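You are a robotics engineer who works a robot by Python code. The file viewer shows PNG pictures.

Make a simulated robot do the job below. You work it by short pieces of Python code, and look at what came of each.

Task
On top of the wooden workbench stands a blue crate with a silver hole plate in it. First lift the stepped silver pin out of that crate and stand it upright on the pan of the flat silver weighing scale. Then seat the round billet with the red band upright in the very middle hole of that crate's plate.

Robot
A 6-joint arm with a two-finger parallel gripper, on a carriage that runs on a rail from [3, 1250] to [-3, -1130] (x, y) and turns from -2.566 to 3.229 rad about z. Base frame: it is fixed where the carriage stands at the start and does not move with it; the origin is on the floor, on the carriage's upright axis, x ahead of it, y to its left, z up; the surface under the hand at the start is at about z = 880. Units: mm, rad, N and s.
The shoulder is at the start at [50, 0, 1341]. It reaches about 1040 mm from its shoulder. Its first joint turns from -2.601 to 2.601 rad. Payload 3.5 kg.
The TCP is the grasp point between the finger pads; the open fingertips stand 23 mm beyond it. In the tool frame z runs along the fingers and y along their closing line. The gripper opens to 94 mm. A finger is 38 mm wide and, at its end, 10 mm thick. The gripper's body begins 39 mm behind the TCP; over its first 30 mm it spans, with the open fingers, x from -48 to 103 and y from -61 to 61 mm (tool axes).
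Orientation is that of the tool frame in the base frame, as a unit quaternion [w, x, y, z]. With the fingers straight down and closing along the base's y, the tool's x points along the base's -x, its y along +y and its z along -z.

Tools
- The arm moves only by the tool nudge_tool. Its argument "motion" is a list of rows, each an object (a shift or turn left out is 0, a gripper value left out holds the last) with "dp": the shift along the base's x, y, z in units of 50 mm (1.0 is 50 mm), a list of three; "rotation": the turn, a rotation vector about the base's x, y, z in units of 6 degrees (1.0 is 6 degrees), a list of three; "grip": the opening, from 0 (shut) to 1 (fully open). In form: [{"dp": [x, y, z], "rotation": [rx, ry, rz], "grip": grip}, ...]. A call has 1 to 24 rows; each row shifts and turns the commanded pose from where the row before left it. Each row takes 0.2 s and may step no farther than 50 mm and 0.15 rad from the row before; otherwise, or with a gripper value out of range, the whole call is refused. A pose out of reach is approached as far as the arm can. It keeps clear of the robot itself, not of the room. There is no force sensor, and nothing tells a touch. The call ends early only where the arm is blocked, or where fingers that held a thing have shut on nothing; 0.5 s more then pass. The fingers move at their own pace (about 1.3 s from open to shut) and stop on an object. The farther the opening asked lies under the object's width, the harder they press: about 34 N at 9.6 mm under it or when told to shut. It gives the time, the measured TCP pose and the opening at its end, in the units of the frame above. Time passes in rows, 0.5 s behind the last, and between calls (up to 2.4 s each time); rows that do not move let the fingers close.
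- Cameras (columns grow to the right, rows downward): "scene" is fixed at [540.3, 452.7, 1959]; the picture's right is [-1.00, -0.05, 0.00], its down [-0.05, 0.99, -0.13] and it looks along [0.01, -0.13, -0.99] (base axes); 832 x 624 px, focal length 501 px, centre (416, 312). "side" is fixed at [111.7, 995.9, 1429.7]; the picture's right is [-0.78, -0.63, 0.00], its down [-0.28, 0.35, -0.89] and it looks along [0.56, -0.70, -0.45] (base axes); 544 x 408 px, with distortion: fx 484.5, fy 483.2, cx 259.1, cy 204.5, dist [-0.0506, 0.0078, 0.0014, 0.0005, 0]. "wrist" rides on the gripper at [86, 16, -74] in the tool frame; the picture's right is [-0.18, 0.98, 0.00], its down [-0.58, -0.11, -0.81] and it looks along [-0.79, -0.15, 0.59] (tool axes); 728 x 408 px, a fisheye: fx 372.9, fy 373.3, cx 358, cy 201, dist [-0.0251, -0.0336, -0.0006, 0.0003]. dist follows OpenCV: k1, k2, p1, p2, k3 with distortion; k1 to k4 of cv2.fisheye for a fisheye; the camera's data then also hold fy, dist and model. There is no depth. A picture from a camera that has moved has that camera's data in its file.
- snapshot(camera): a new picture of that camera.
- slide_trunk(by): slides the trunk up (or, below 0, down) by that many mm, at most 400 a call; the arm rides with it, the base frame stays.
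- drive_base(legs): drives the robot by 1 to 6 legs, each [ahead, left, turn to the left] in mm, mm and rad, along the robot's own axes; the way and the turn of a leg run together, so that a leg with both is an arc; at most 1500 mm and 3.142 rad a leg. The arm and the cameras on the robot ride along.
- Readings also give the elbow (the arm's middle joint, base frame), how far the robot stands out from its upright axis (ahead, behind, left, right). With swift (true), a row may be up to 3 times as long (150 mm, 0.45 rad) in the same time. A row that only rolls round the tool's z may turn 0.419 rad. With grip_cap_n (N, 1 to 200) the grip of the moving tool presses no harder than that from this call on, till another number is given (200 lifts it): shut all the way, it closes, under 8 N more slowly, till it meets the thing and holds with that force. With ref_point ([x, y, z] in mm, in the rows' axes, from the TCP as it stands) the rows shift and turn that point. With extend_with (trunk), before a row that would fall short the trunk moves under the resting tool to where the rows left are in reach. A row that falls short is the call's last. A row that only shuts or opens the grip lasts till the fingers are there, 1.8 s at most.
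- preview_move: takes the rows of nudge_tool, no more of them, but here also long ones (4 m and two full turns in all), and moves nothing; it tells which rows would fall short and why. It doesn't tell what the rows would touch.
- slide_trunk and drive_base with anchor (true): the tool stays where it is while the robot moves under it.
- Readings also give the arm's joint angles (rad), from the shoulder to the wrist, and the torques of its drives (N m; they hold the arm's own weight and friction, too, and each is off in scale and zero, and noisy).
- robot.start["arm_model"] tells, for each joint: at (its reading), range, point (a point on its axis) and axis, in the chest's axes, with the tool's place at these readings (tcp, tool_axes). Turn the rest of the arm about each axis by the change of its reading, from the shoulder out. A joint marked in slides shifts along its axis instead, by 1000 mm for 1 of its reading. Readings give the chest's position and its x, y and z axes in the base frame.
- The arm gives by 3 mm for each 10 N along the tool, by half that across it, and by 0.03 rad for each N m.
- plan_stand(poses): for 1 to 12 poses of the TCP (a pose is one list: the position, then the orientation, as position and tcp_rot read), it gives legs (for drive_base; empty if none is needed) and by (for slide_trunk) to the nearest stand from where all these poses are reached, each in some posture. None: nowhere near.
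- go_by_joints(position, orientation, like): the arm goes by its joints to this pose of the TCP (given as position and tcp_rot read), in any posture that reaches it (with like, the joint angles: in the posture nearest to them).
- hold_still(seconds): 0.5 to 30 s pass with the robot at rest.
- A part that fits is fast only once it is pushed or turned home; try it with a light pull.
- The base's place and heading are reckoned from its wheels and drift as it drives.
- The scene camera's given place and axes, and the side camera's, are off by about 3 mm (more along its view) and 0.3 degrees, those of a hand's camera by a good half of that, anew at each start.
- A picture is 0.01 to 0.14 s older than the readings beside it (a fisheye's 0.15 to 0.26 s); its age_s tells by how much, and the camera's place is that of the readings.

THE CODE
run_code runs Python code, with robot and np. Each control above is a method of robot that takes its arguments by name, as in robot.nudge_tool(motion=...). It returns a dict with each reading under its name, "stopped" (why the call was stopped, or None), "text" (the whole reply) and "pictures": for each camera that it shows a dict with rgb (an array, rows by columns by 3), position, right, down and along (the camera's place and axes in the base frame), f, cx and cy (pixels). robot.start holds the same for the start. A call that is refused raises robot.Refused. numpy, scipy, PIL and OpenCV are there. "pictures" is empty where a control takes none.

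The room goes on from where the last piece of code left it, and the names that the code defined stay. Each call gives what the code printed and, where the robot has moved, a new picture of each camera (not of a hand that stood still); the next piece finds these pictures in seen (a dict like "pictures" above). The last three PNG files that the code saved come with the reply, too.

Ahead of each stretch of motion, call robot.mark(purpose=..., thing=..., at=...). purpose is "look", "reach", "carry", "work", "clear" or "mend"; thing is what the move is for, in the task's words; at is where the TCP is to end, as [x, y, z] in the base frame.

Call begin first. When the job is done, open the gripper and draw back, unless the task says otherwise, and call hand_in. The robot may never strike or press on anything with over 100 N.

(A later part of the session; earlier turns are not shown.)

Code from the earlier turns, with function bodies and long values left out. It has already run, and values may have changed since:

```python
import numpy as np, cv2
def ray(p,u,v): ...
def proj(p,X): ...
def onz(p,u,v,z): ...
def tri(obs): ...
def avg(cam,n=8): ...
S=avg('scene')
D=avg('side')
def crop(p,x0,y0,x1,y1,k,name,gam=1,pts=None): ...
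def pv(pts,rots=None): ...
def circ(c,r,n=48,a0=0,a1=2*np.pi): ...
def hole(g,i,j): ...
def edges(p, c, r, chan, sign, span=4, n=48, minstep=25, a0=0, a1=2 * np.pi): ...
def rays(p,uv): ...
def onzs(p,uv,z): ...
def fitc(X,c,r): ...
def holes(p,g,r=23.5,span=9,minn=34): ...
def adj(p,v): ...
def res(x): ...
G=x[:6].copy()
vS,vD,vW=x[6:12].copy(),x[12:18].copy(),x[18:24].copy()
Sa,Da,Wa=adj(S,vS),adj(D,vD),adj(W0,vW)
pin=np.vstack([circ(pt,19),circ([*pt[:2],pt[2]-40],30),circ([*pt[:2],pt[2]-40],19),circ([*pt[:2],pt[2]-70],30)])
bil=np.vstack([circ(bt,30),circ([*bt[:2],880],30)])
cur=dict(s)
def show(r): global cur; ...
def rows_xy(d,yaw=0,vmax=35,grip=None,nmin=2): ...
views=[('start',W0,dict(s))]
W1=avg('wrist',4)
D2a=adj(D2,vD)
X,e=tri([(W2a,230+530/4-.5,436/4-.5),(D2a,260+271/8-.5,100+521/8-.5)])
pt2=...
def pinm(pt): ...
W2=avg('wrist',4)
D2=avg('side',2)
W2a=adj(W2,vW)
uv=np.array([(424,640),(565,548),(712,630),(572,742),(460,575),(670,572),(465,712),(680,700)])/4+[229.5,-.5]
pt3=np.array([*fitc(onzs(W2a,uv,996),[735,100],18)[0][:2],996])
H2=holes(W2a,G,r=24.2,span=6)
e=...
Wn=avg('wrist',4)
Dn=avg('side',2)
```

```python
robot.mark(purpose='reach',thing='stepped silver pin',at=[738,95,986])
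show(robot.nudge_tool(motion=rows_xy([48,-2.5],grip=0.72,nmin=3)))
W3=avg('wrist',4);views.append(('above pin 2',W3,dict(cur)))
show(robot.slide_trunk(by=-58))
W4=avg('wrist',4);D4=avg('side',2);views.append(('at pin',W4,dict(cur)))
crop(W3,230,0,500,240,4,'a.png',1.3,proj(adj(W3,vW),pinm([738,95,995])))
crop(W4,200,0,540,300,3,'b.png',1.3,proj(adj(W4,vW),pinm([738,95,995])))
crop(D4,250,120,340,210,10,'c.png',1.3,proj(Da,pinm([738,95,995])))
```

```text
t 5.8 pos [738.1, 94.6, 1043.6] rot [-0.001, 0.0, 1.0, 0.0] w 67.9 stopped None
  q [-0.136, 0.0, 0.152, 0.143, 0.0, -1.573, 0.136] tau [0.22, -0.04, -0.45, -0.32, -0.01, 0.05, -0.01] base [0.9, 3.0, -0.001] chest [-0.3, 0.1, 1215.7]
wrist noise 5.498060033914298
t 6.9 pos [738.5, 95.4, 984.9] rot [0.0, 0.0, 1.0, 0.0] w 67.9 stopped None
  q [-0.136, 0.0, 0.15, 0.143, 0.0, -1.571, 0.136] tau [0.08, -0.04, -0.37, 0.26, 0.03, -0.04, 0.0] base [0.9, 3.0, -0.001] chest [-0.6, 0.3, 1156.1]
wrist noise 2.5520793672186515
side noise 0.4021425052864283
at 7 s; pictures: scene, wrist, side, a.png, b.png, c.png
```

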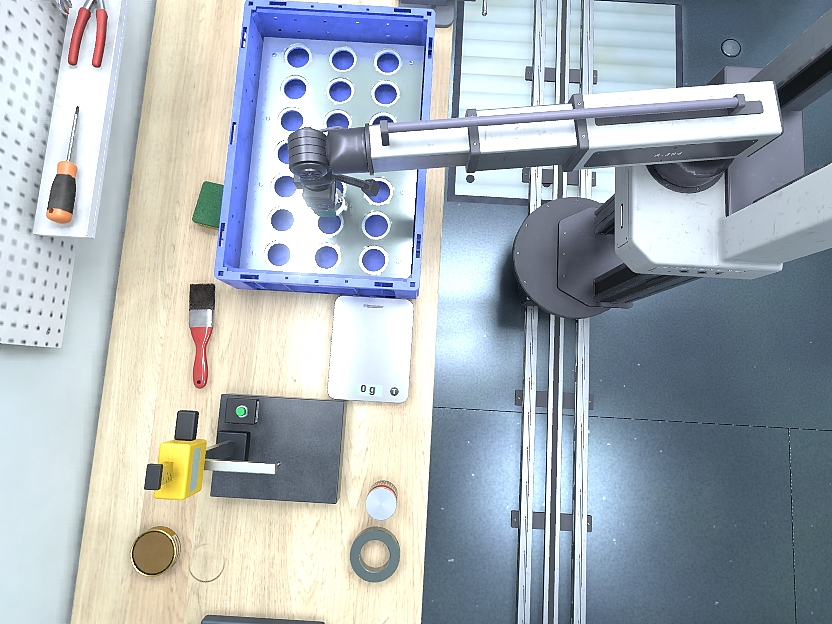

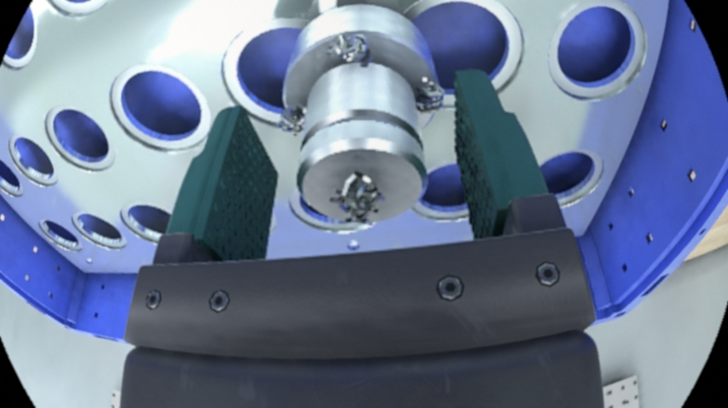

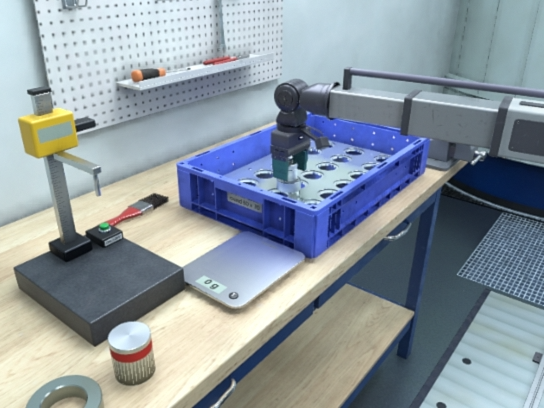

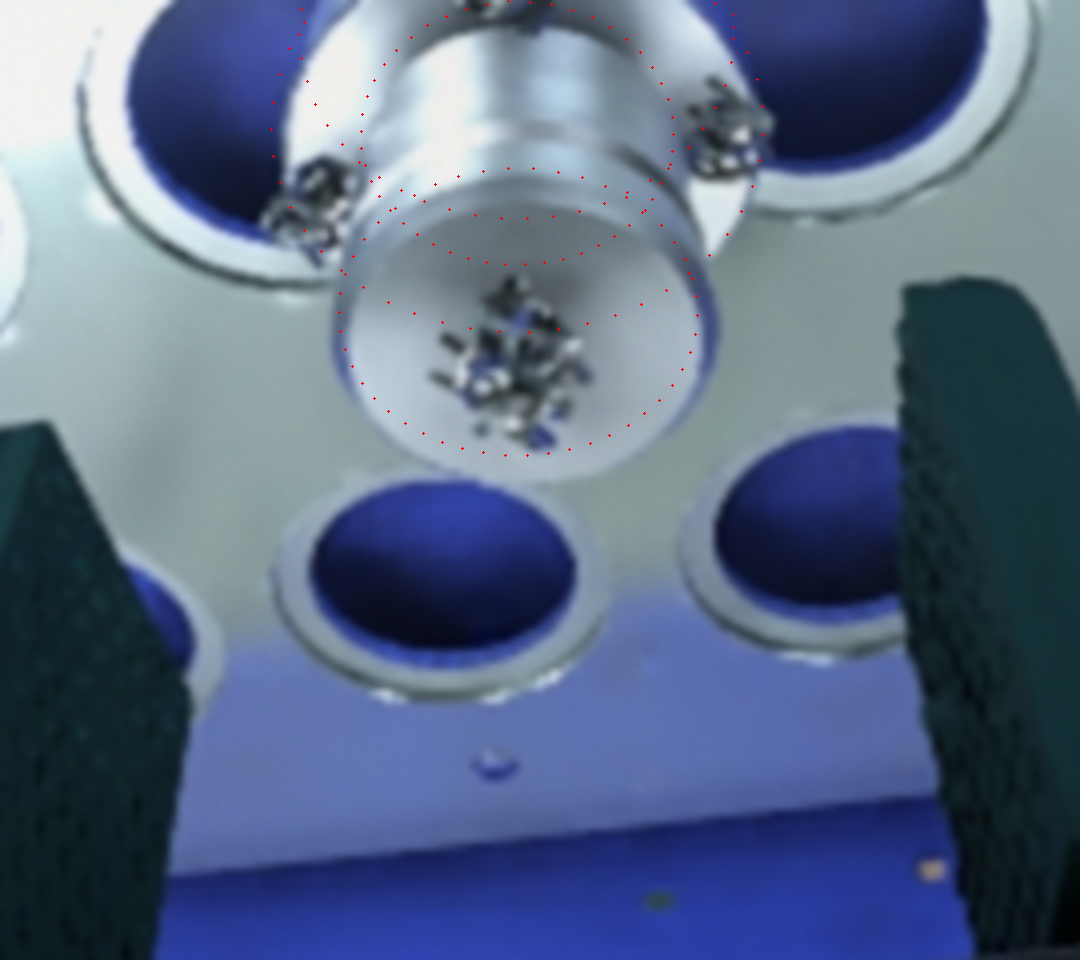

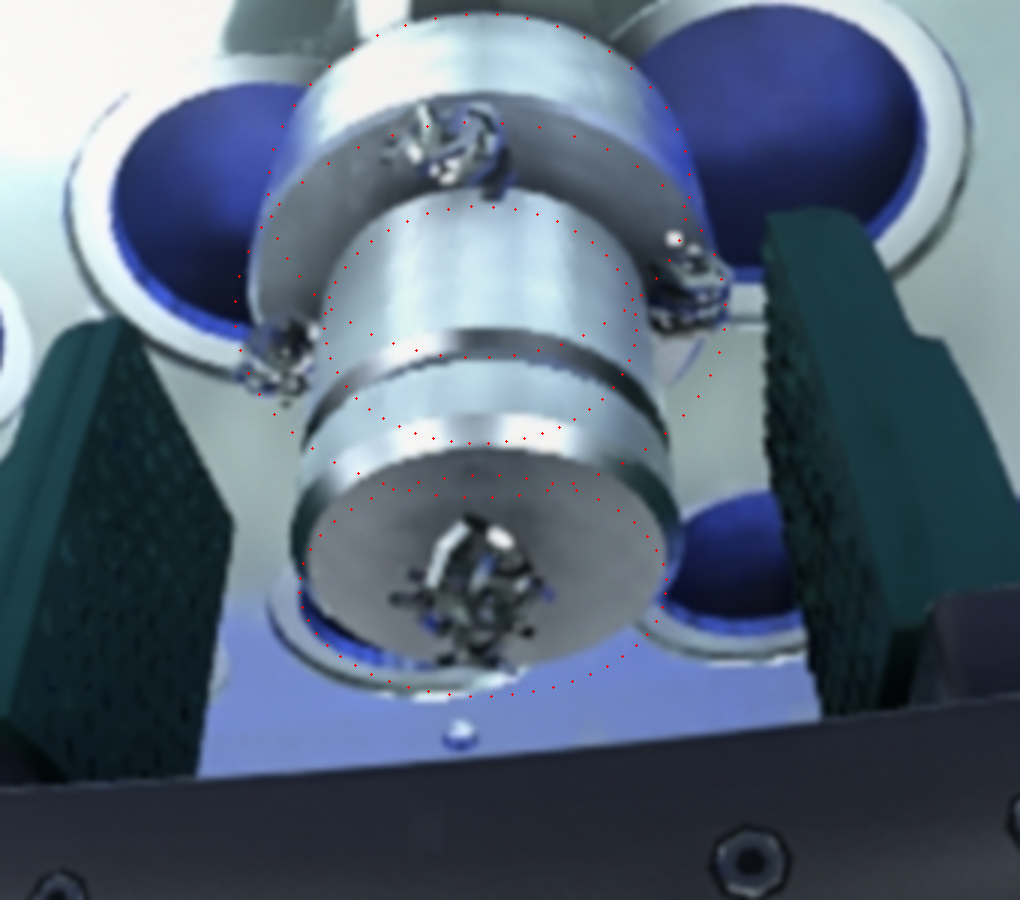

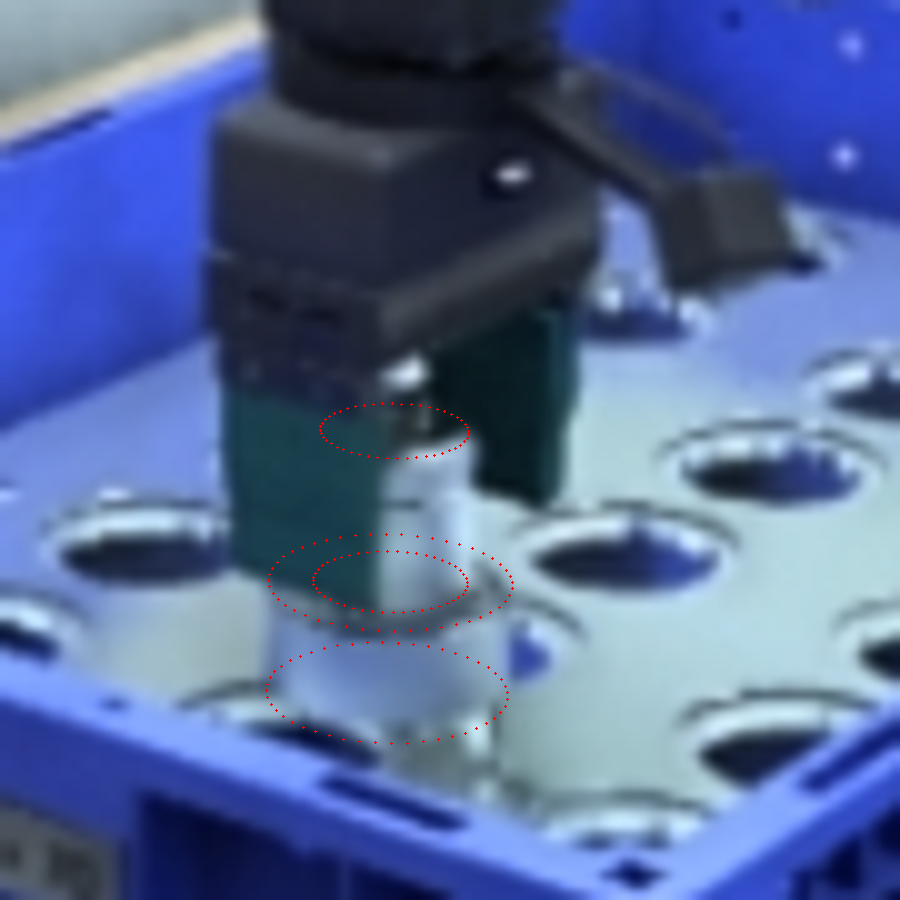

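```python
show(robot.nudge_tool(motion=[{'grip':0.0}]))
W5=avg('wrist',4);views.append(('pin gripped',W5,dict(cur)));print(W5['position'])
zg_pin=cur['position'][2]
if 33<cur['width']<44:
    robot.mark(purpose='carry',thing='stepped silver pin',at=[634,388,959])
    show(robot.slide_trunk(by=108))
    W6=avg('wrist',4);views.append(('pin lifted',W6,dict(cur)))
    crop(W6,200,0,540,300,3,'b.png',1.3)
crop(W5,200,0,540,300,3,'a.png',1.3,proj(adj(W5,vW),pinm([738,95,995])))
print('scale corners',[onz(Sa,*uv,900) for uv in [(335,295),(414,299),(409,404),(327,399)]])
```

```text
t 8.3 pos [737.5, 95.7, 985.7] rot [0.0, 0.0, 1.0, 0.0] w 39.6 stopped None
  q [-0.136, 0.0, 0.15, 0.143, 0.0, -1.571, 0.136] tau [-0.03, -0.04, -0.47, -0.36, 0.02, 0.0, 0.01] base [0.9, 3.0, -0.001] chest [-0.1, 0.7, 1157.5]
wrist noise 8.691320461570326
[ 652.   110.6 1059.8]
t 10.1 pos [738.3, 95.5, 1094.2] rot [0.0, 0.0, 1.0, 0.0] w 39.6 stopped None
  q [-0.136, 0.0, 0.15, 0.143, 0.0, -1.571, 0.136] tau [-0.02, -0.04, 0.04, 0.32, 0.02, -0.05, 0.0] base [0.9, 3.0, -0.001] chest [-0.1, -0.5, 1267.9]
wrist noise 6.7517538727650095
scale corners [array([718.61, 287.56, 900.  ]), array([549.87, 286.65, 900.  ]), array([547.77, 507.37, 900.  ]), array([718.32, 506.66, 900.  ])]
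at 10 s; pictures: scene, wrist, side, b.png, a.png
```

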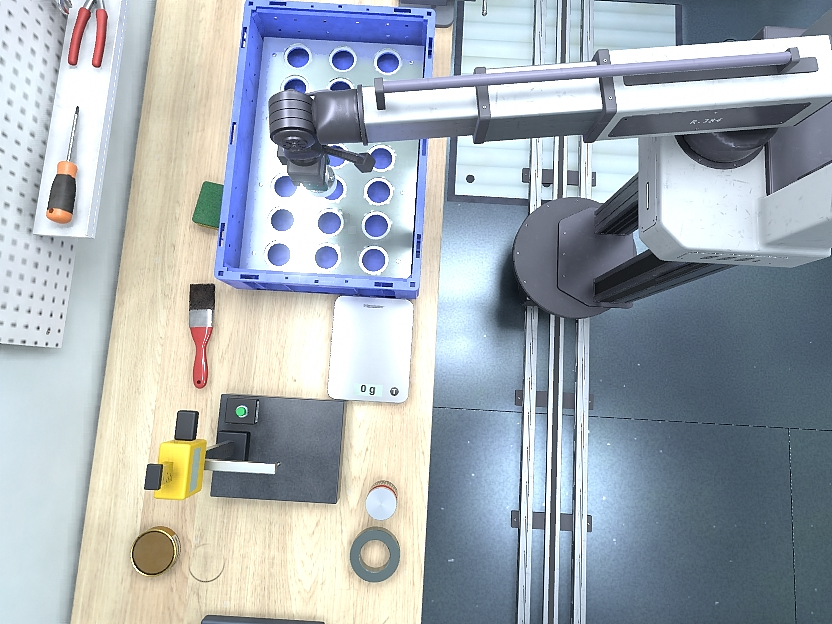

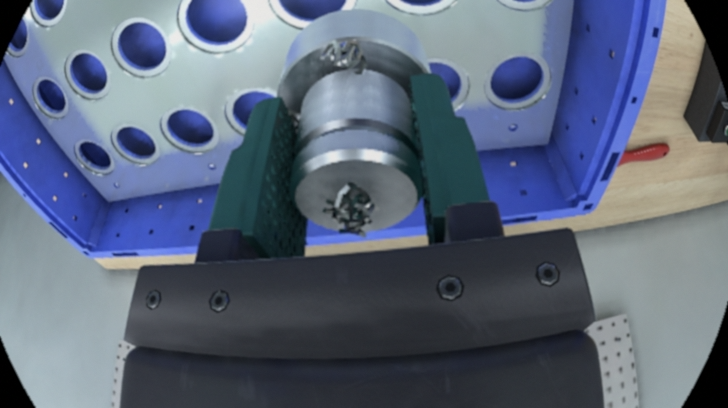

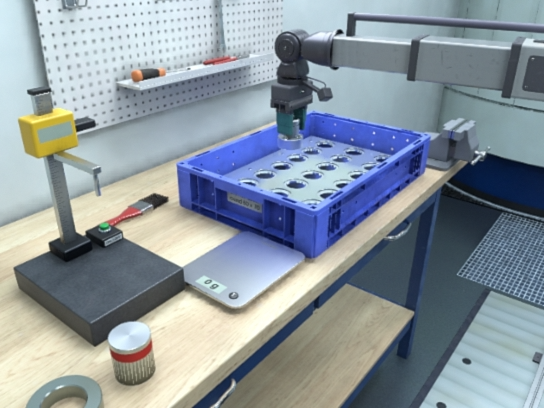

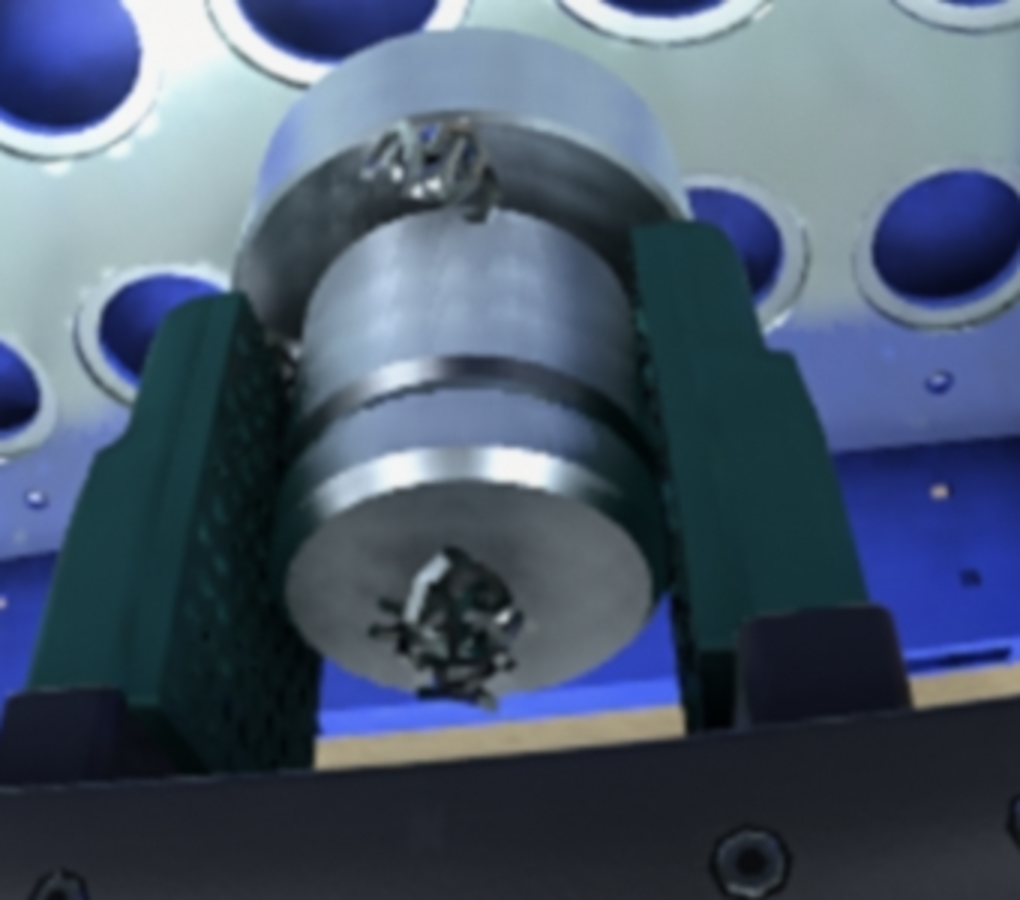

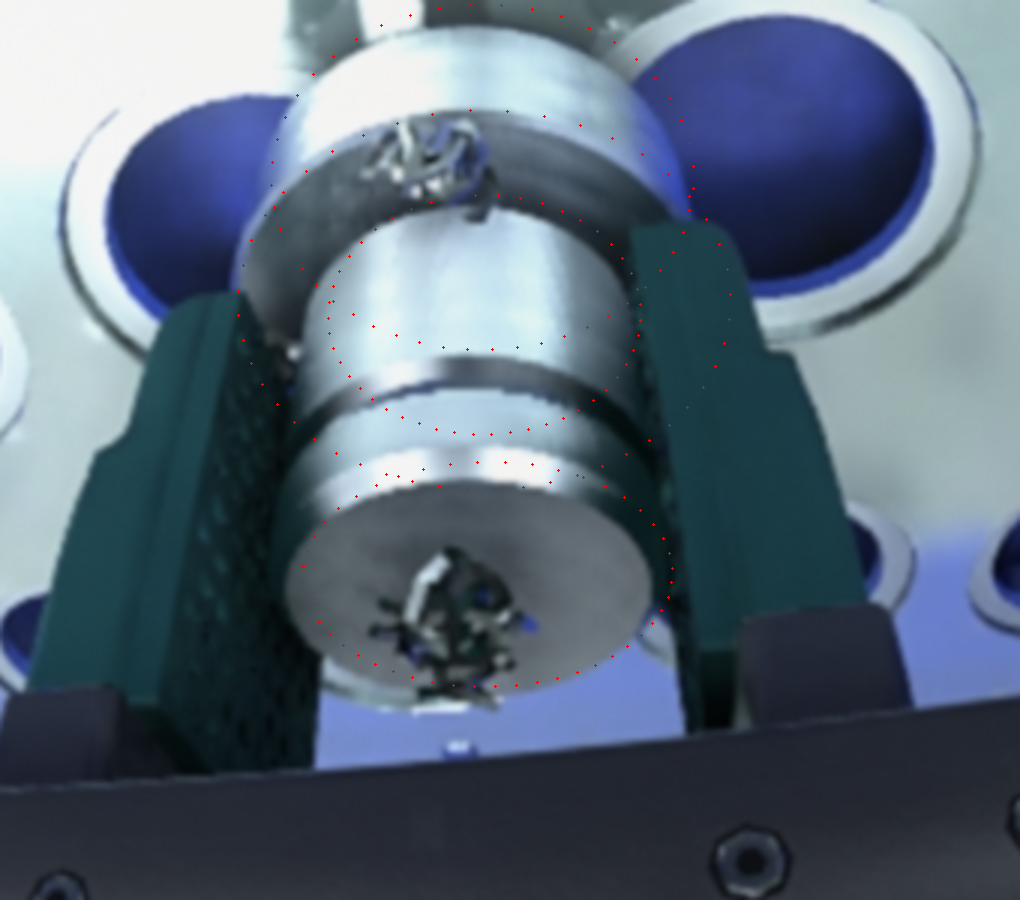

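```python
robot.mark(purpose='carry',thing='stepped silver pin',at=[633,386,959])
show(robot.nudge_tool(motion=rows_xy([633-738,386-95.2],vmax=42)))
W7=avg('wrist',4);views.append(('over scale',W7,dict(cur)))
crop(S,345,375,410,410,16,'a.png',2)
crop(D,185,265,250,312,16,'b.png',1.5)
```

```text
t 12.9 pos [631.3, 385.8, 1095.1] rot [0.0, 0.0, 1.0, 0.0] w 39.6 stopped None
  q [-0.585, 0.0, 0.152, 0.145, 0.0, -1.571, 0.585] tau [-0.09, -0.04, -0.19, -0.16, 0.09, 0.08, 0.01] base [0.9, 3.0, -0.001] chest [-0.2, -0.4, 1267.9]
wrist noise 1.5798948284472707
at 13 s; pictures: scene, wrist, side, a.png, b.png
```

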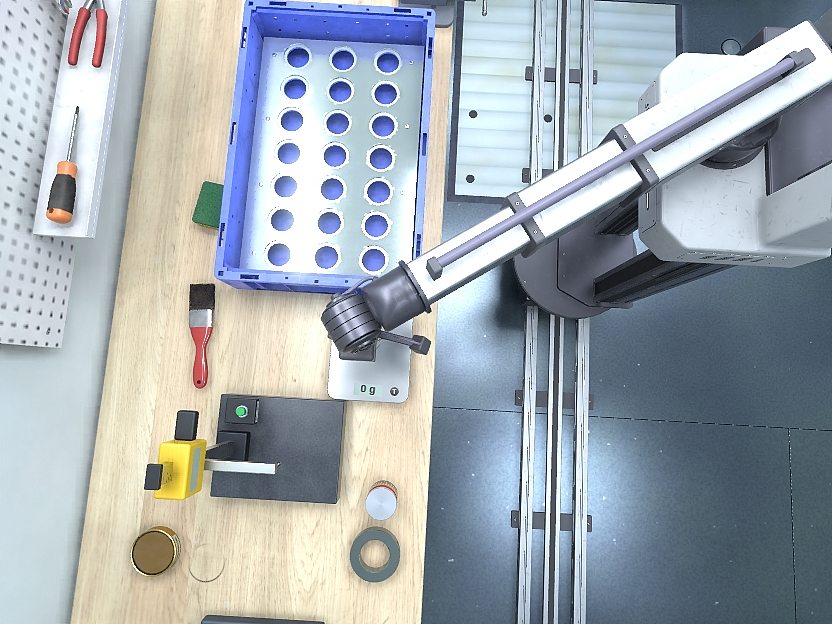

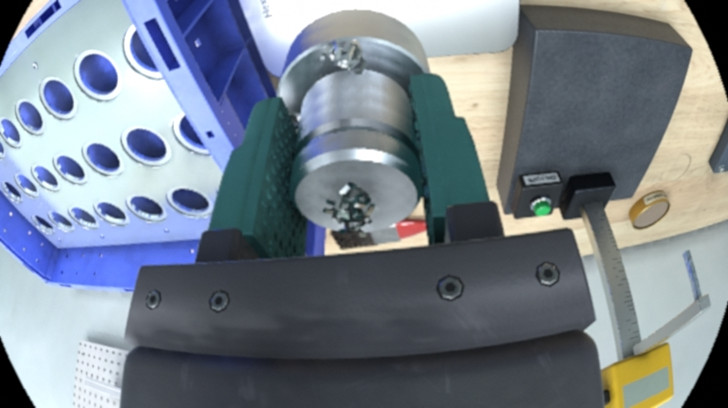

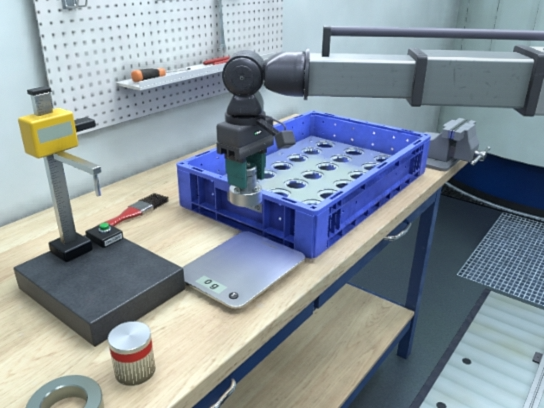

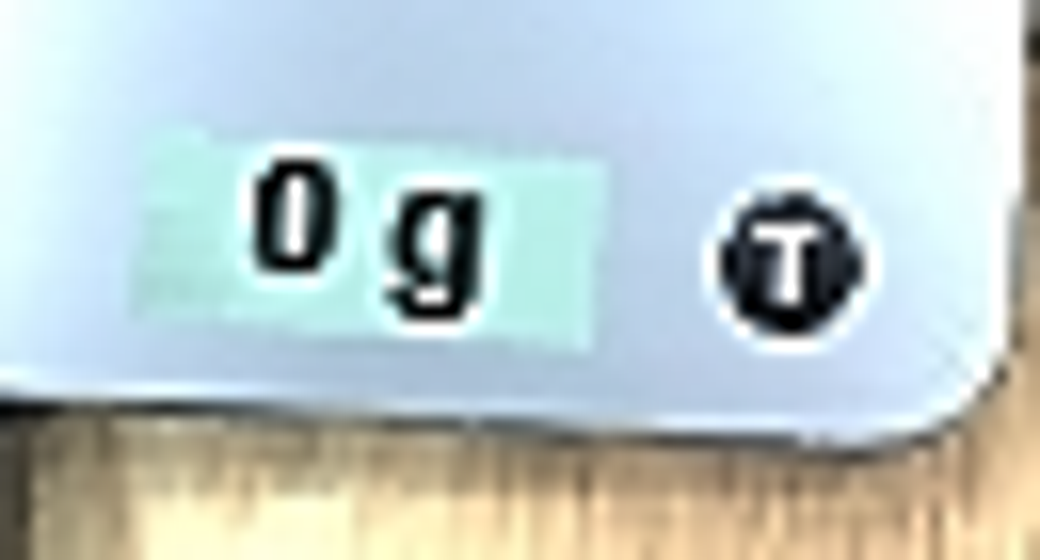

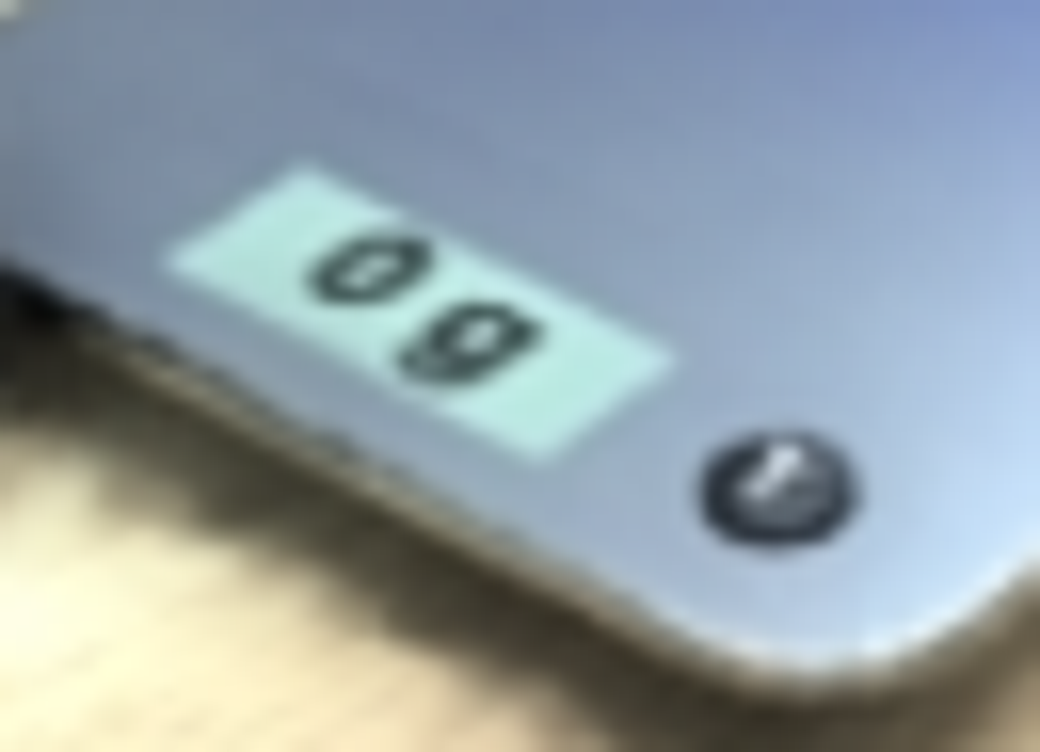

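```python
for a,b in [((295,215),(368,268)),((612,160),(685,355)),((595,355),(543,470)),((132,315),(155,265)),((147,125),(303,158))]:
    print(tri([(Sa,345+a[0]/16-.5,375+a[1]/16-.5),(Da,185+b[0]/16-.5,265+b[1]/16-.5)]))
W7a=adj(W7,vW)
for z in (894,897,900,903): print(z,onzs(W7a,[(440,56),(470,53),(495,51.5)],z)[:,:2].ravel(), onz(Sa,330.5,350,z),onz(Da,205,254,z))
print('green',tri([(Sa,241,411),(Da,104,226),(W7a,542.5,209)]))
crop(W7,410,0,570,100,7,'a.png',1.5,proj(W7a,[[718.5,y,900] for y in range(400,500,10)]))
W5a=adj(W5,vW)
H5=holes(W5a,G,r=24.5,span=6)
for k,(e,c,r,m) in H5.items(): print(k,len(e),c-hole(G,*k),round(r,2),round(m,2))
c=H5[0,0][1]
crop(W5,95,50,225,170,8,'b.png',1.5,proj(W5a,np.vstack([circ(c,24.5),circ(c,31),circ(c+[0,0,3],31)])))
crop(W5,95,50,225,170,8,'c.png',2)
```

```text
(array([645.51, 479.96, 900.99]), [0.2, 0.2])
(array([604.72, 470.53, 901.97]), [0.2, 0.2])
(array([604.87, 495.22, 900.31]), [0.6, 0.6])
(array([665.96, 494.1 , 900.12]), [0.4, 0.4])
(array([665.64, 469.65, 902.02]), [0.5, 0.5])
894 [722.17 439.84 721.53 466.81 721.48 490.02] [720.04 404.67 894.  ] [723.06 407.78 894.  ]
897 [720.25 439.41 719.62 466.09 719.56 489.05] [719.53 404.81 897.  ] [719.64 411.08 897.  ]
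900 [718.33 438.99 717.7  465.37 717.64 488.08] [719.02 404.95 900.  ] [716.22 414.37 900.  ]
903 [716.4  438.57 715.78 464.65 715.73 487.11] [718.51 405.09 903.  ] [712.8  417.67 903.  ]
green (array([870.91, 537.26, 965.56]), [2.0, 0.8, 1.9])
(0, -1) 48 [0.34 0.45 0.  ] 24.56 0.09
(0, 0) 48 [0.43 0.43 0.  ] 24.7 0.08
(0, 3) 48 [0.75 1.12 0.  ] 24.87 0.06
(1, 3) 45 [1.39 1.16 0.  ] 24.84 0.17
at 13 s; pictures: a.png, b.png, c.png
```

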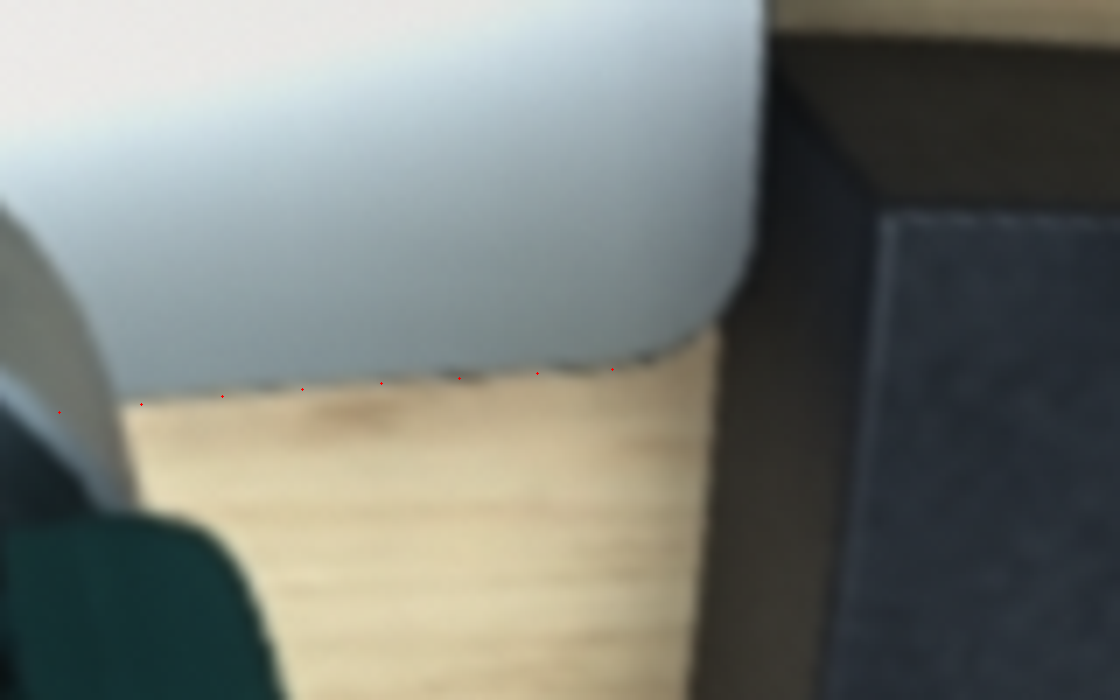

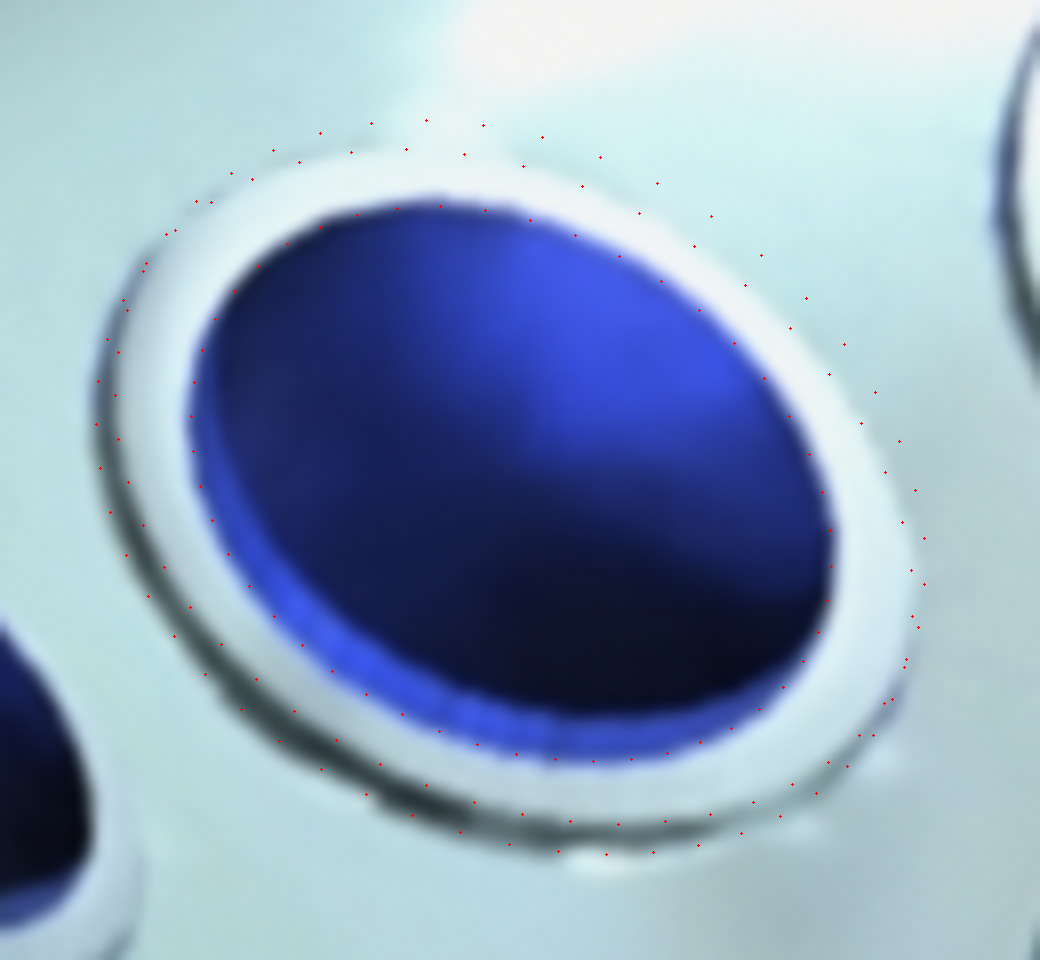

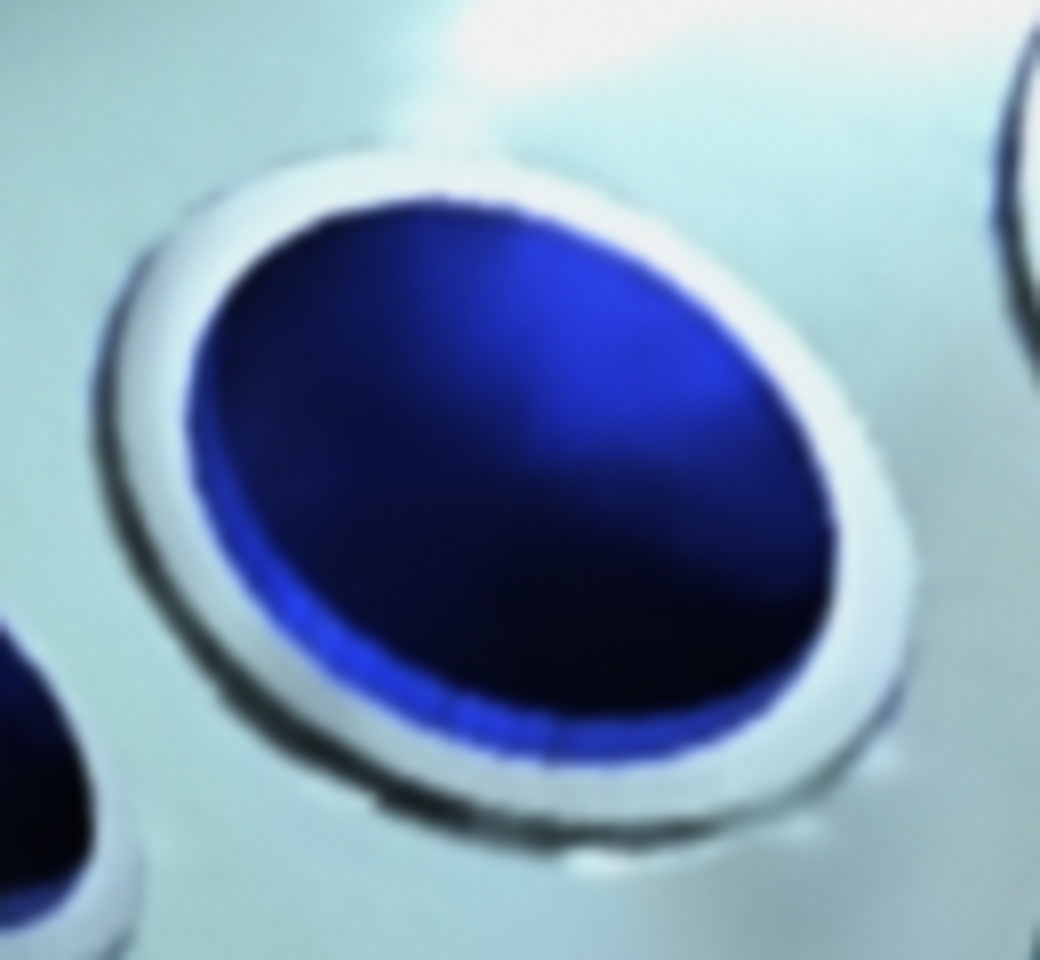

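```python
robot.mark(purpose='carry',thing='stepped silver pin',at=[633,386,958])
show(robot.slide_trunk(by=-135.5))
W8=avg('wrist',4);D8=avg('side',2);S8=avg('scene',2)
crop(W8,200,0,540,300,3,'a.png',1.3)
crop(D8,180,200,320,320,8,'b.png',1.2)
crop(S8,320,300,430,420,7,'c.png',1.5)
```

```text
t 14.8 pos [632.4, 384.5, 958.9] rot [0.0, 0.0, 1.0, 0.0] w 39.6 stopped None
  q [-0.585, 0.0, 0.152, 0.147, 0.0, -1.571, 0.585] tau [-0.29, -0.05, -0.02, 0.17, 0.05, -0.11, 0.02] base [0.9, 3.0, -0.001] chest [-0.4, 0.5, 1130.6]
wrist noise 5.5047475271762165
side noise 0.40286112913302574
scene noise 0.398998012204142
at 15 s; pictures: scene, wrist, side, a.png, b.png, c.png
```

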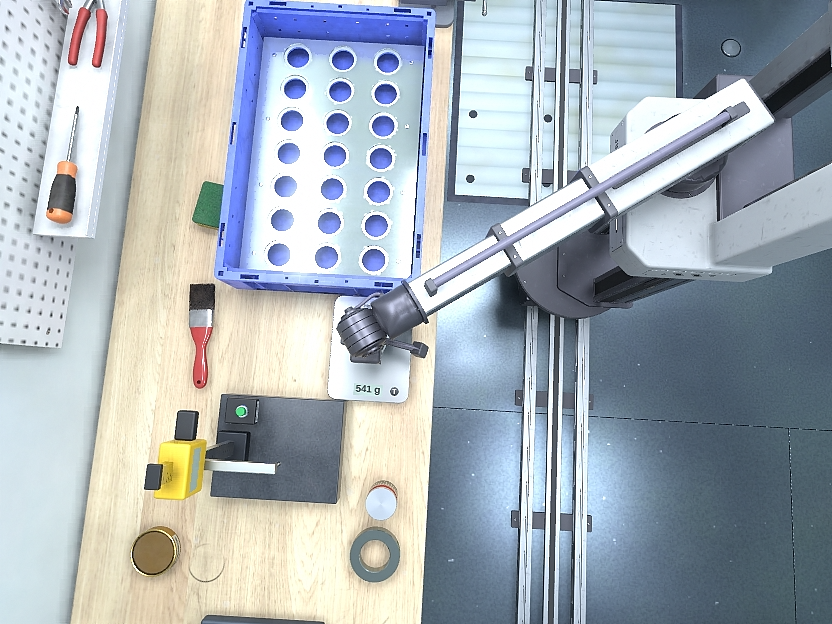

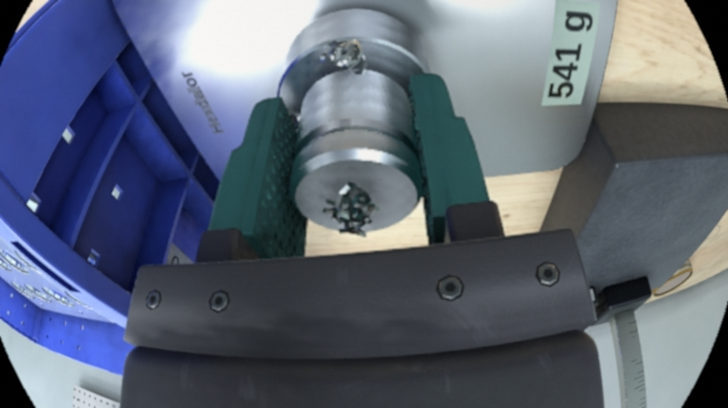

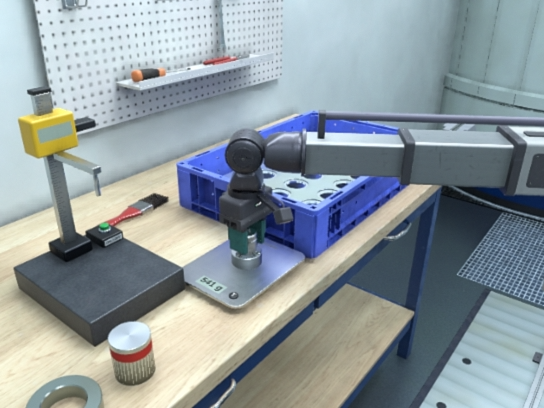

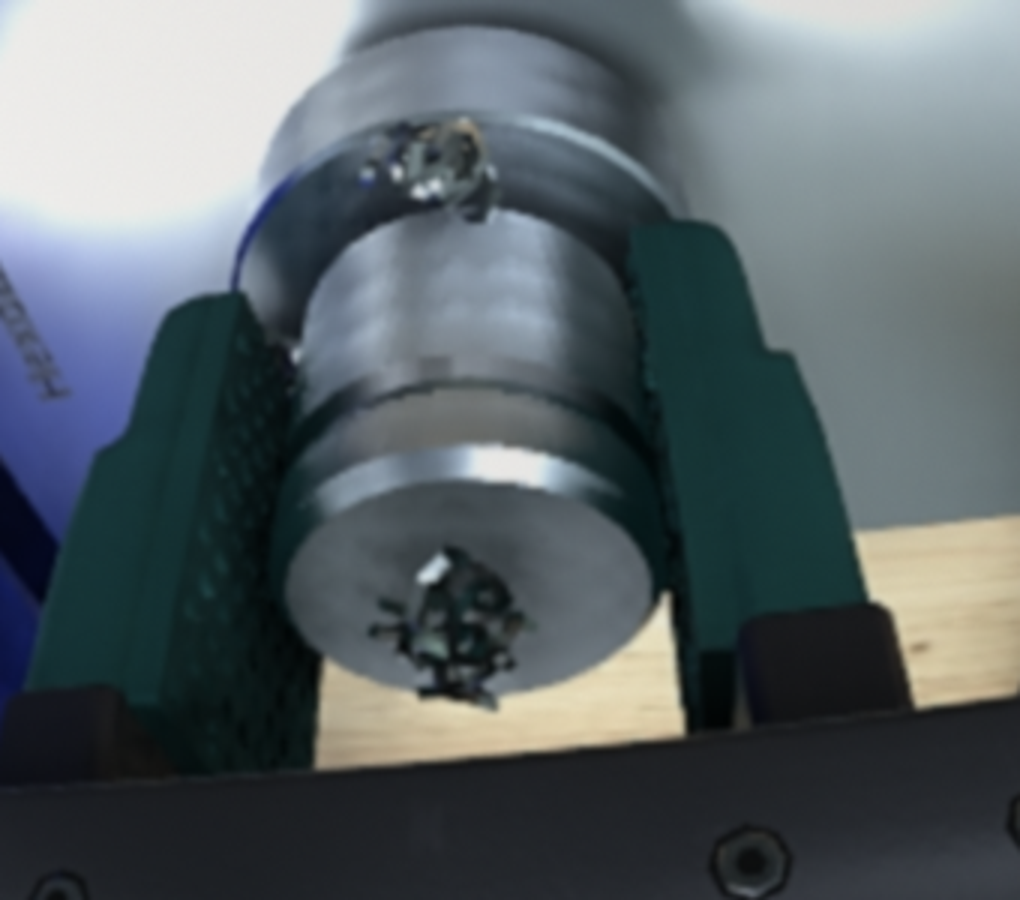

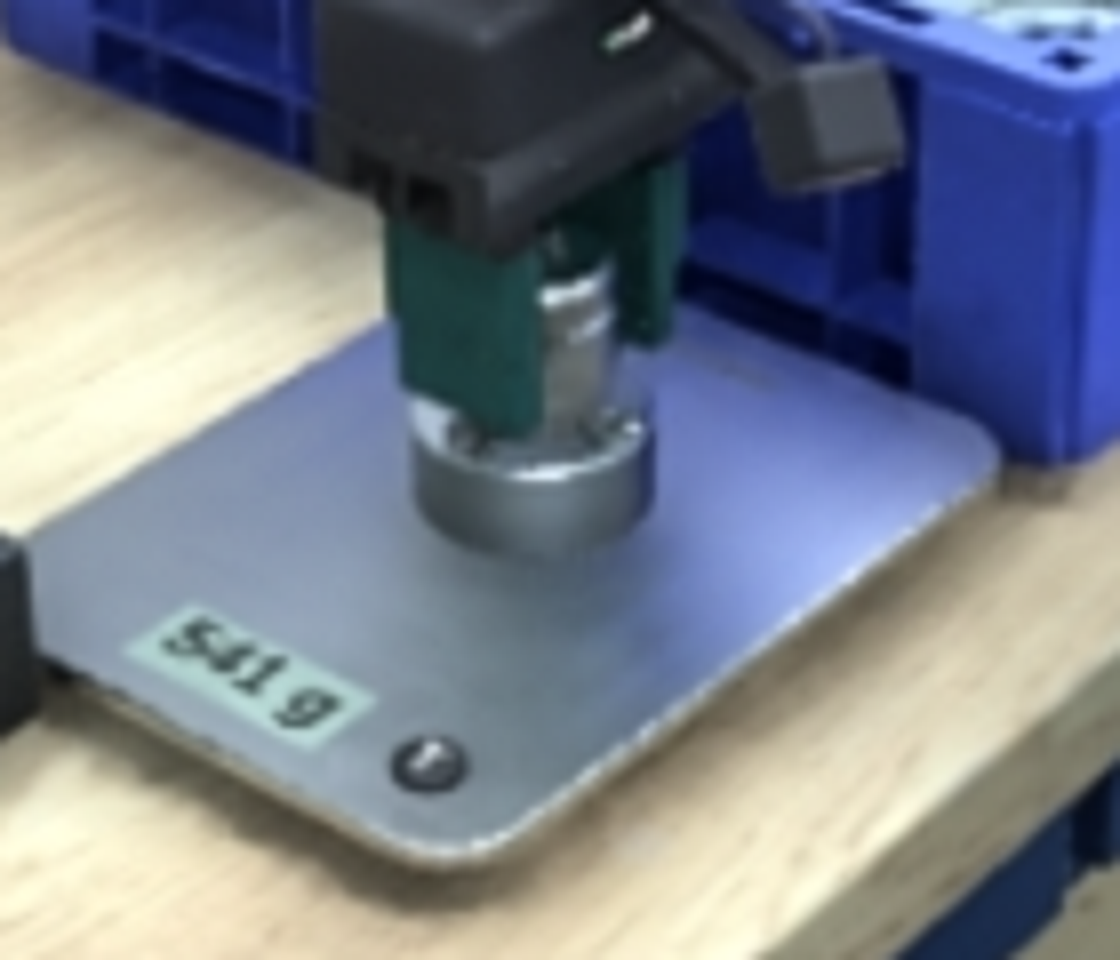

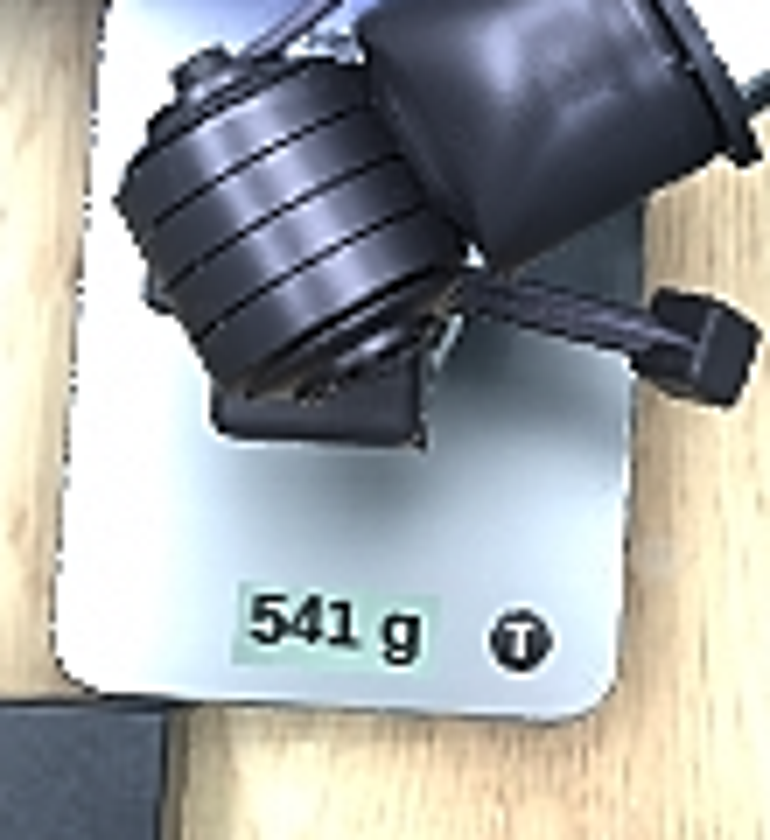

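```python
robot.mark(purpose='clear',thing='stepped silver pin',at=[633,386,1021])
show(robot.nudge_tool(motion=[{'grip':1.0}]))
show(robot.slide_trunk(by=62))
W9=avg('wrist',4);D9=avg('side',2)
crop(D9,180,170,320,320,7,'a.png',1.2)
robot.mark(purpose='reach',thing='round billet with the red band',at=[590,696,925])
show(robot.drive_base(legs=[[0,200,0]]))
W10=avg('wrist',4);S10=avg('scene',2);D10=avg('side',2)
crop(S10,350,470,415,535,14,'b.png',1,proj(Sa,bil))
crop(D10,95,310,170,395,11,'c.png',1,proj(Da,bil))
```

```text
t 15.9 pos [632.5, 384.5, 958.9] rot [0.0, 0.0, 1.0, 0.0] w 93.7 stopped None
  q [-0.585, 0.0, 0.152, 0.145, 0.0, -1.571, 0.585] tau [-0.08, -0.05, 0.0, -0.17, 0.04, -0.03, 0.0] base [0.9, 3.0, -0.001] chest [0.1, 0.8, 1131.0]
t 17.3 pos [631.7, 384.9, 1020.4] rot [0.0, 0.0, 1.0, 0.0] w 93.7 stopped None
  q [-0.585, 0.0, 0.152, 0.145, 0.0, -1.571, 0.585] tau [0.22, -0.04, -0.37, -0.21, 0.04, -0.03, -0.01] base [0.9, 3.0, -0.001] chest [-0.3, 1.0, 1191.9]
wrist noise 7.280127606164687
side noise 0.4036518406382161
t 19.2 pos [632.0, 587.6, 1020.1] rot [0.0, 0.0, 1.0, 0.0] w 93.7 stopped None
  q [-0.585, 0.0, 0.152, 0.145, 0.0, -1.571, 0.585] tau [-0.22, -0.04, -0.25, 0.12, 0.02, -0.02, 0.0] base [2.1, 206.0, -0.001] chest [0.2, 202.3, 1192.3]
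wrist noise 4.00475160176395
scene noise 0.40189656013724523
side noise 0.4022709114282968
at 19 s; pictures: scene, wrist, side, a.png, b.png, c.png
```

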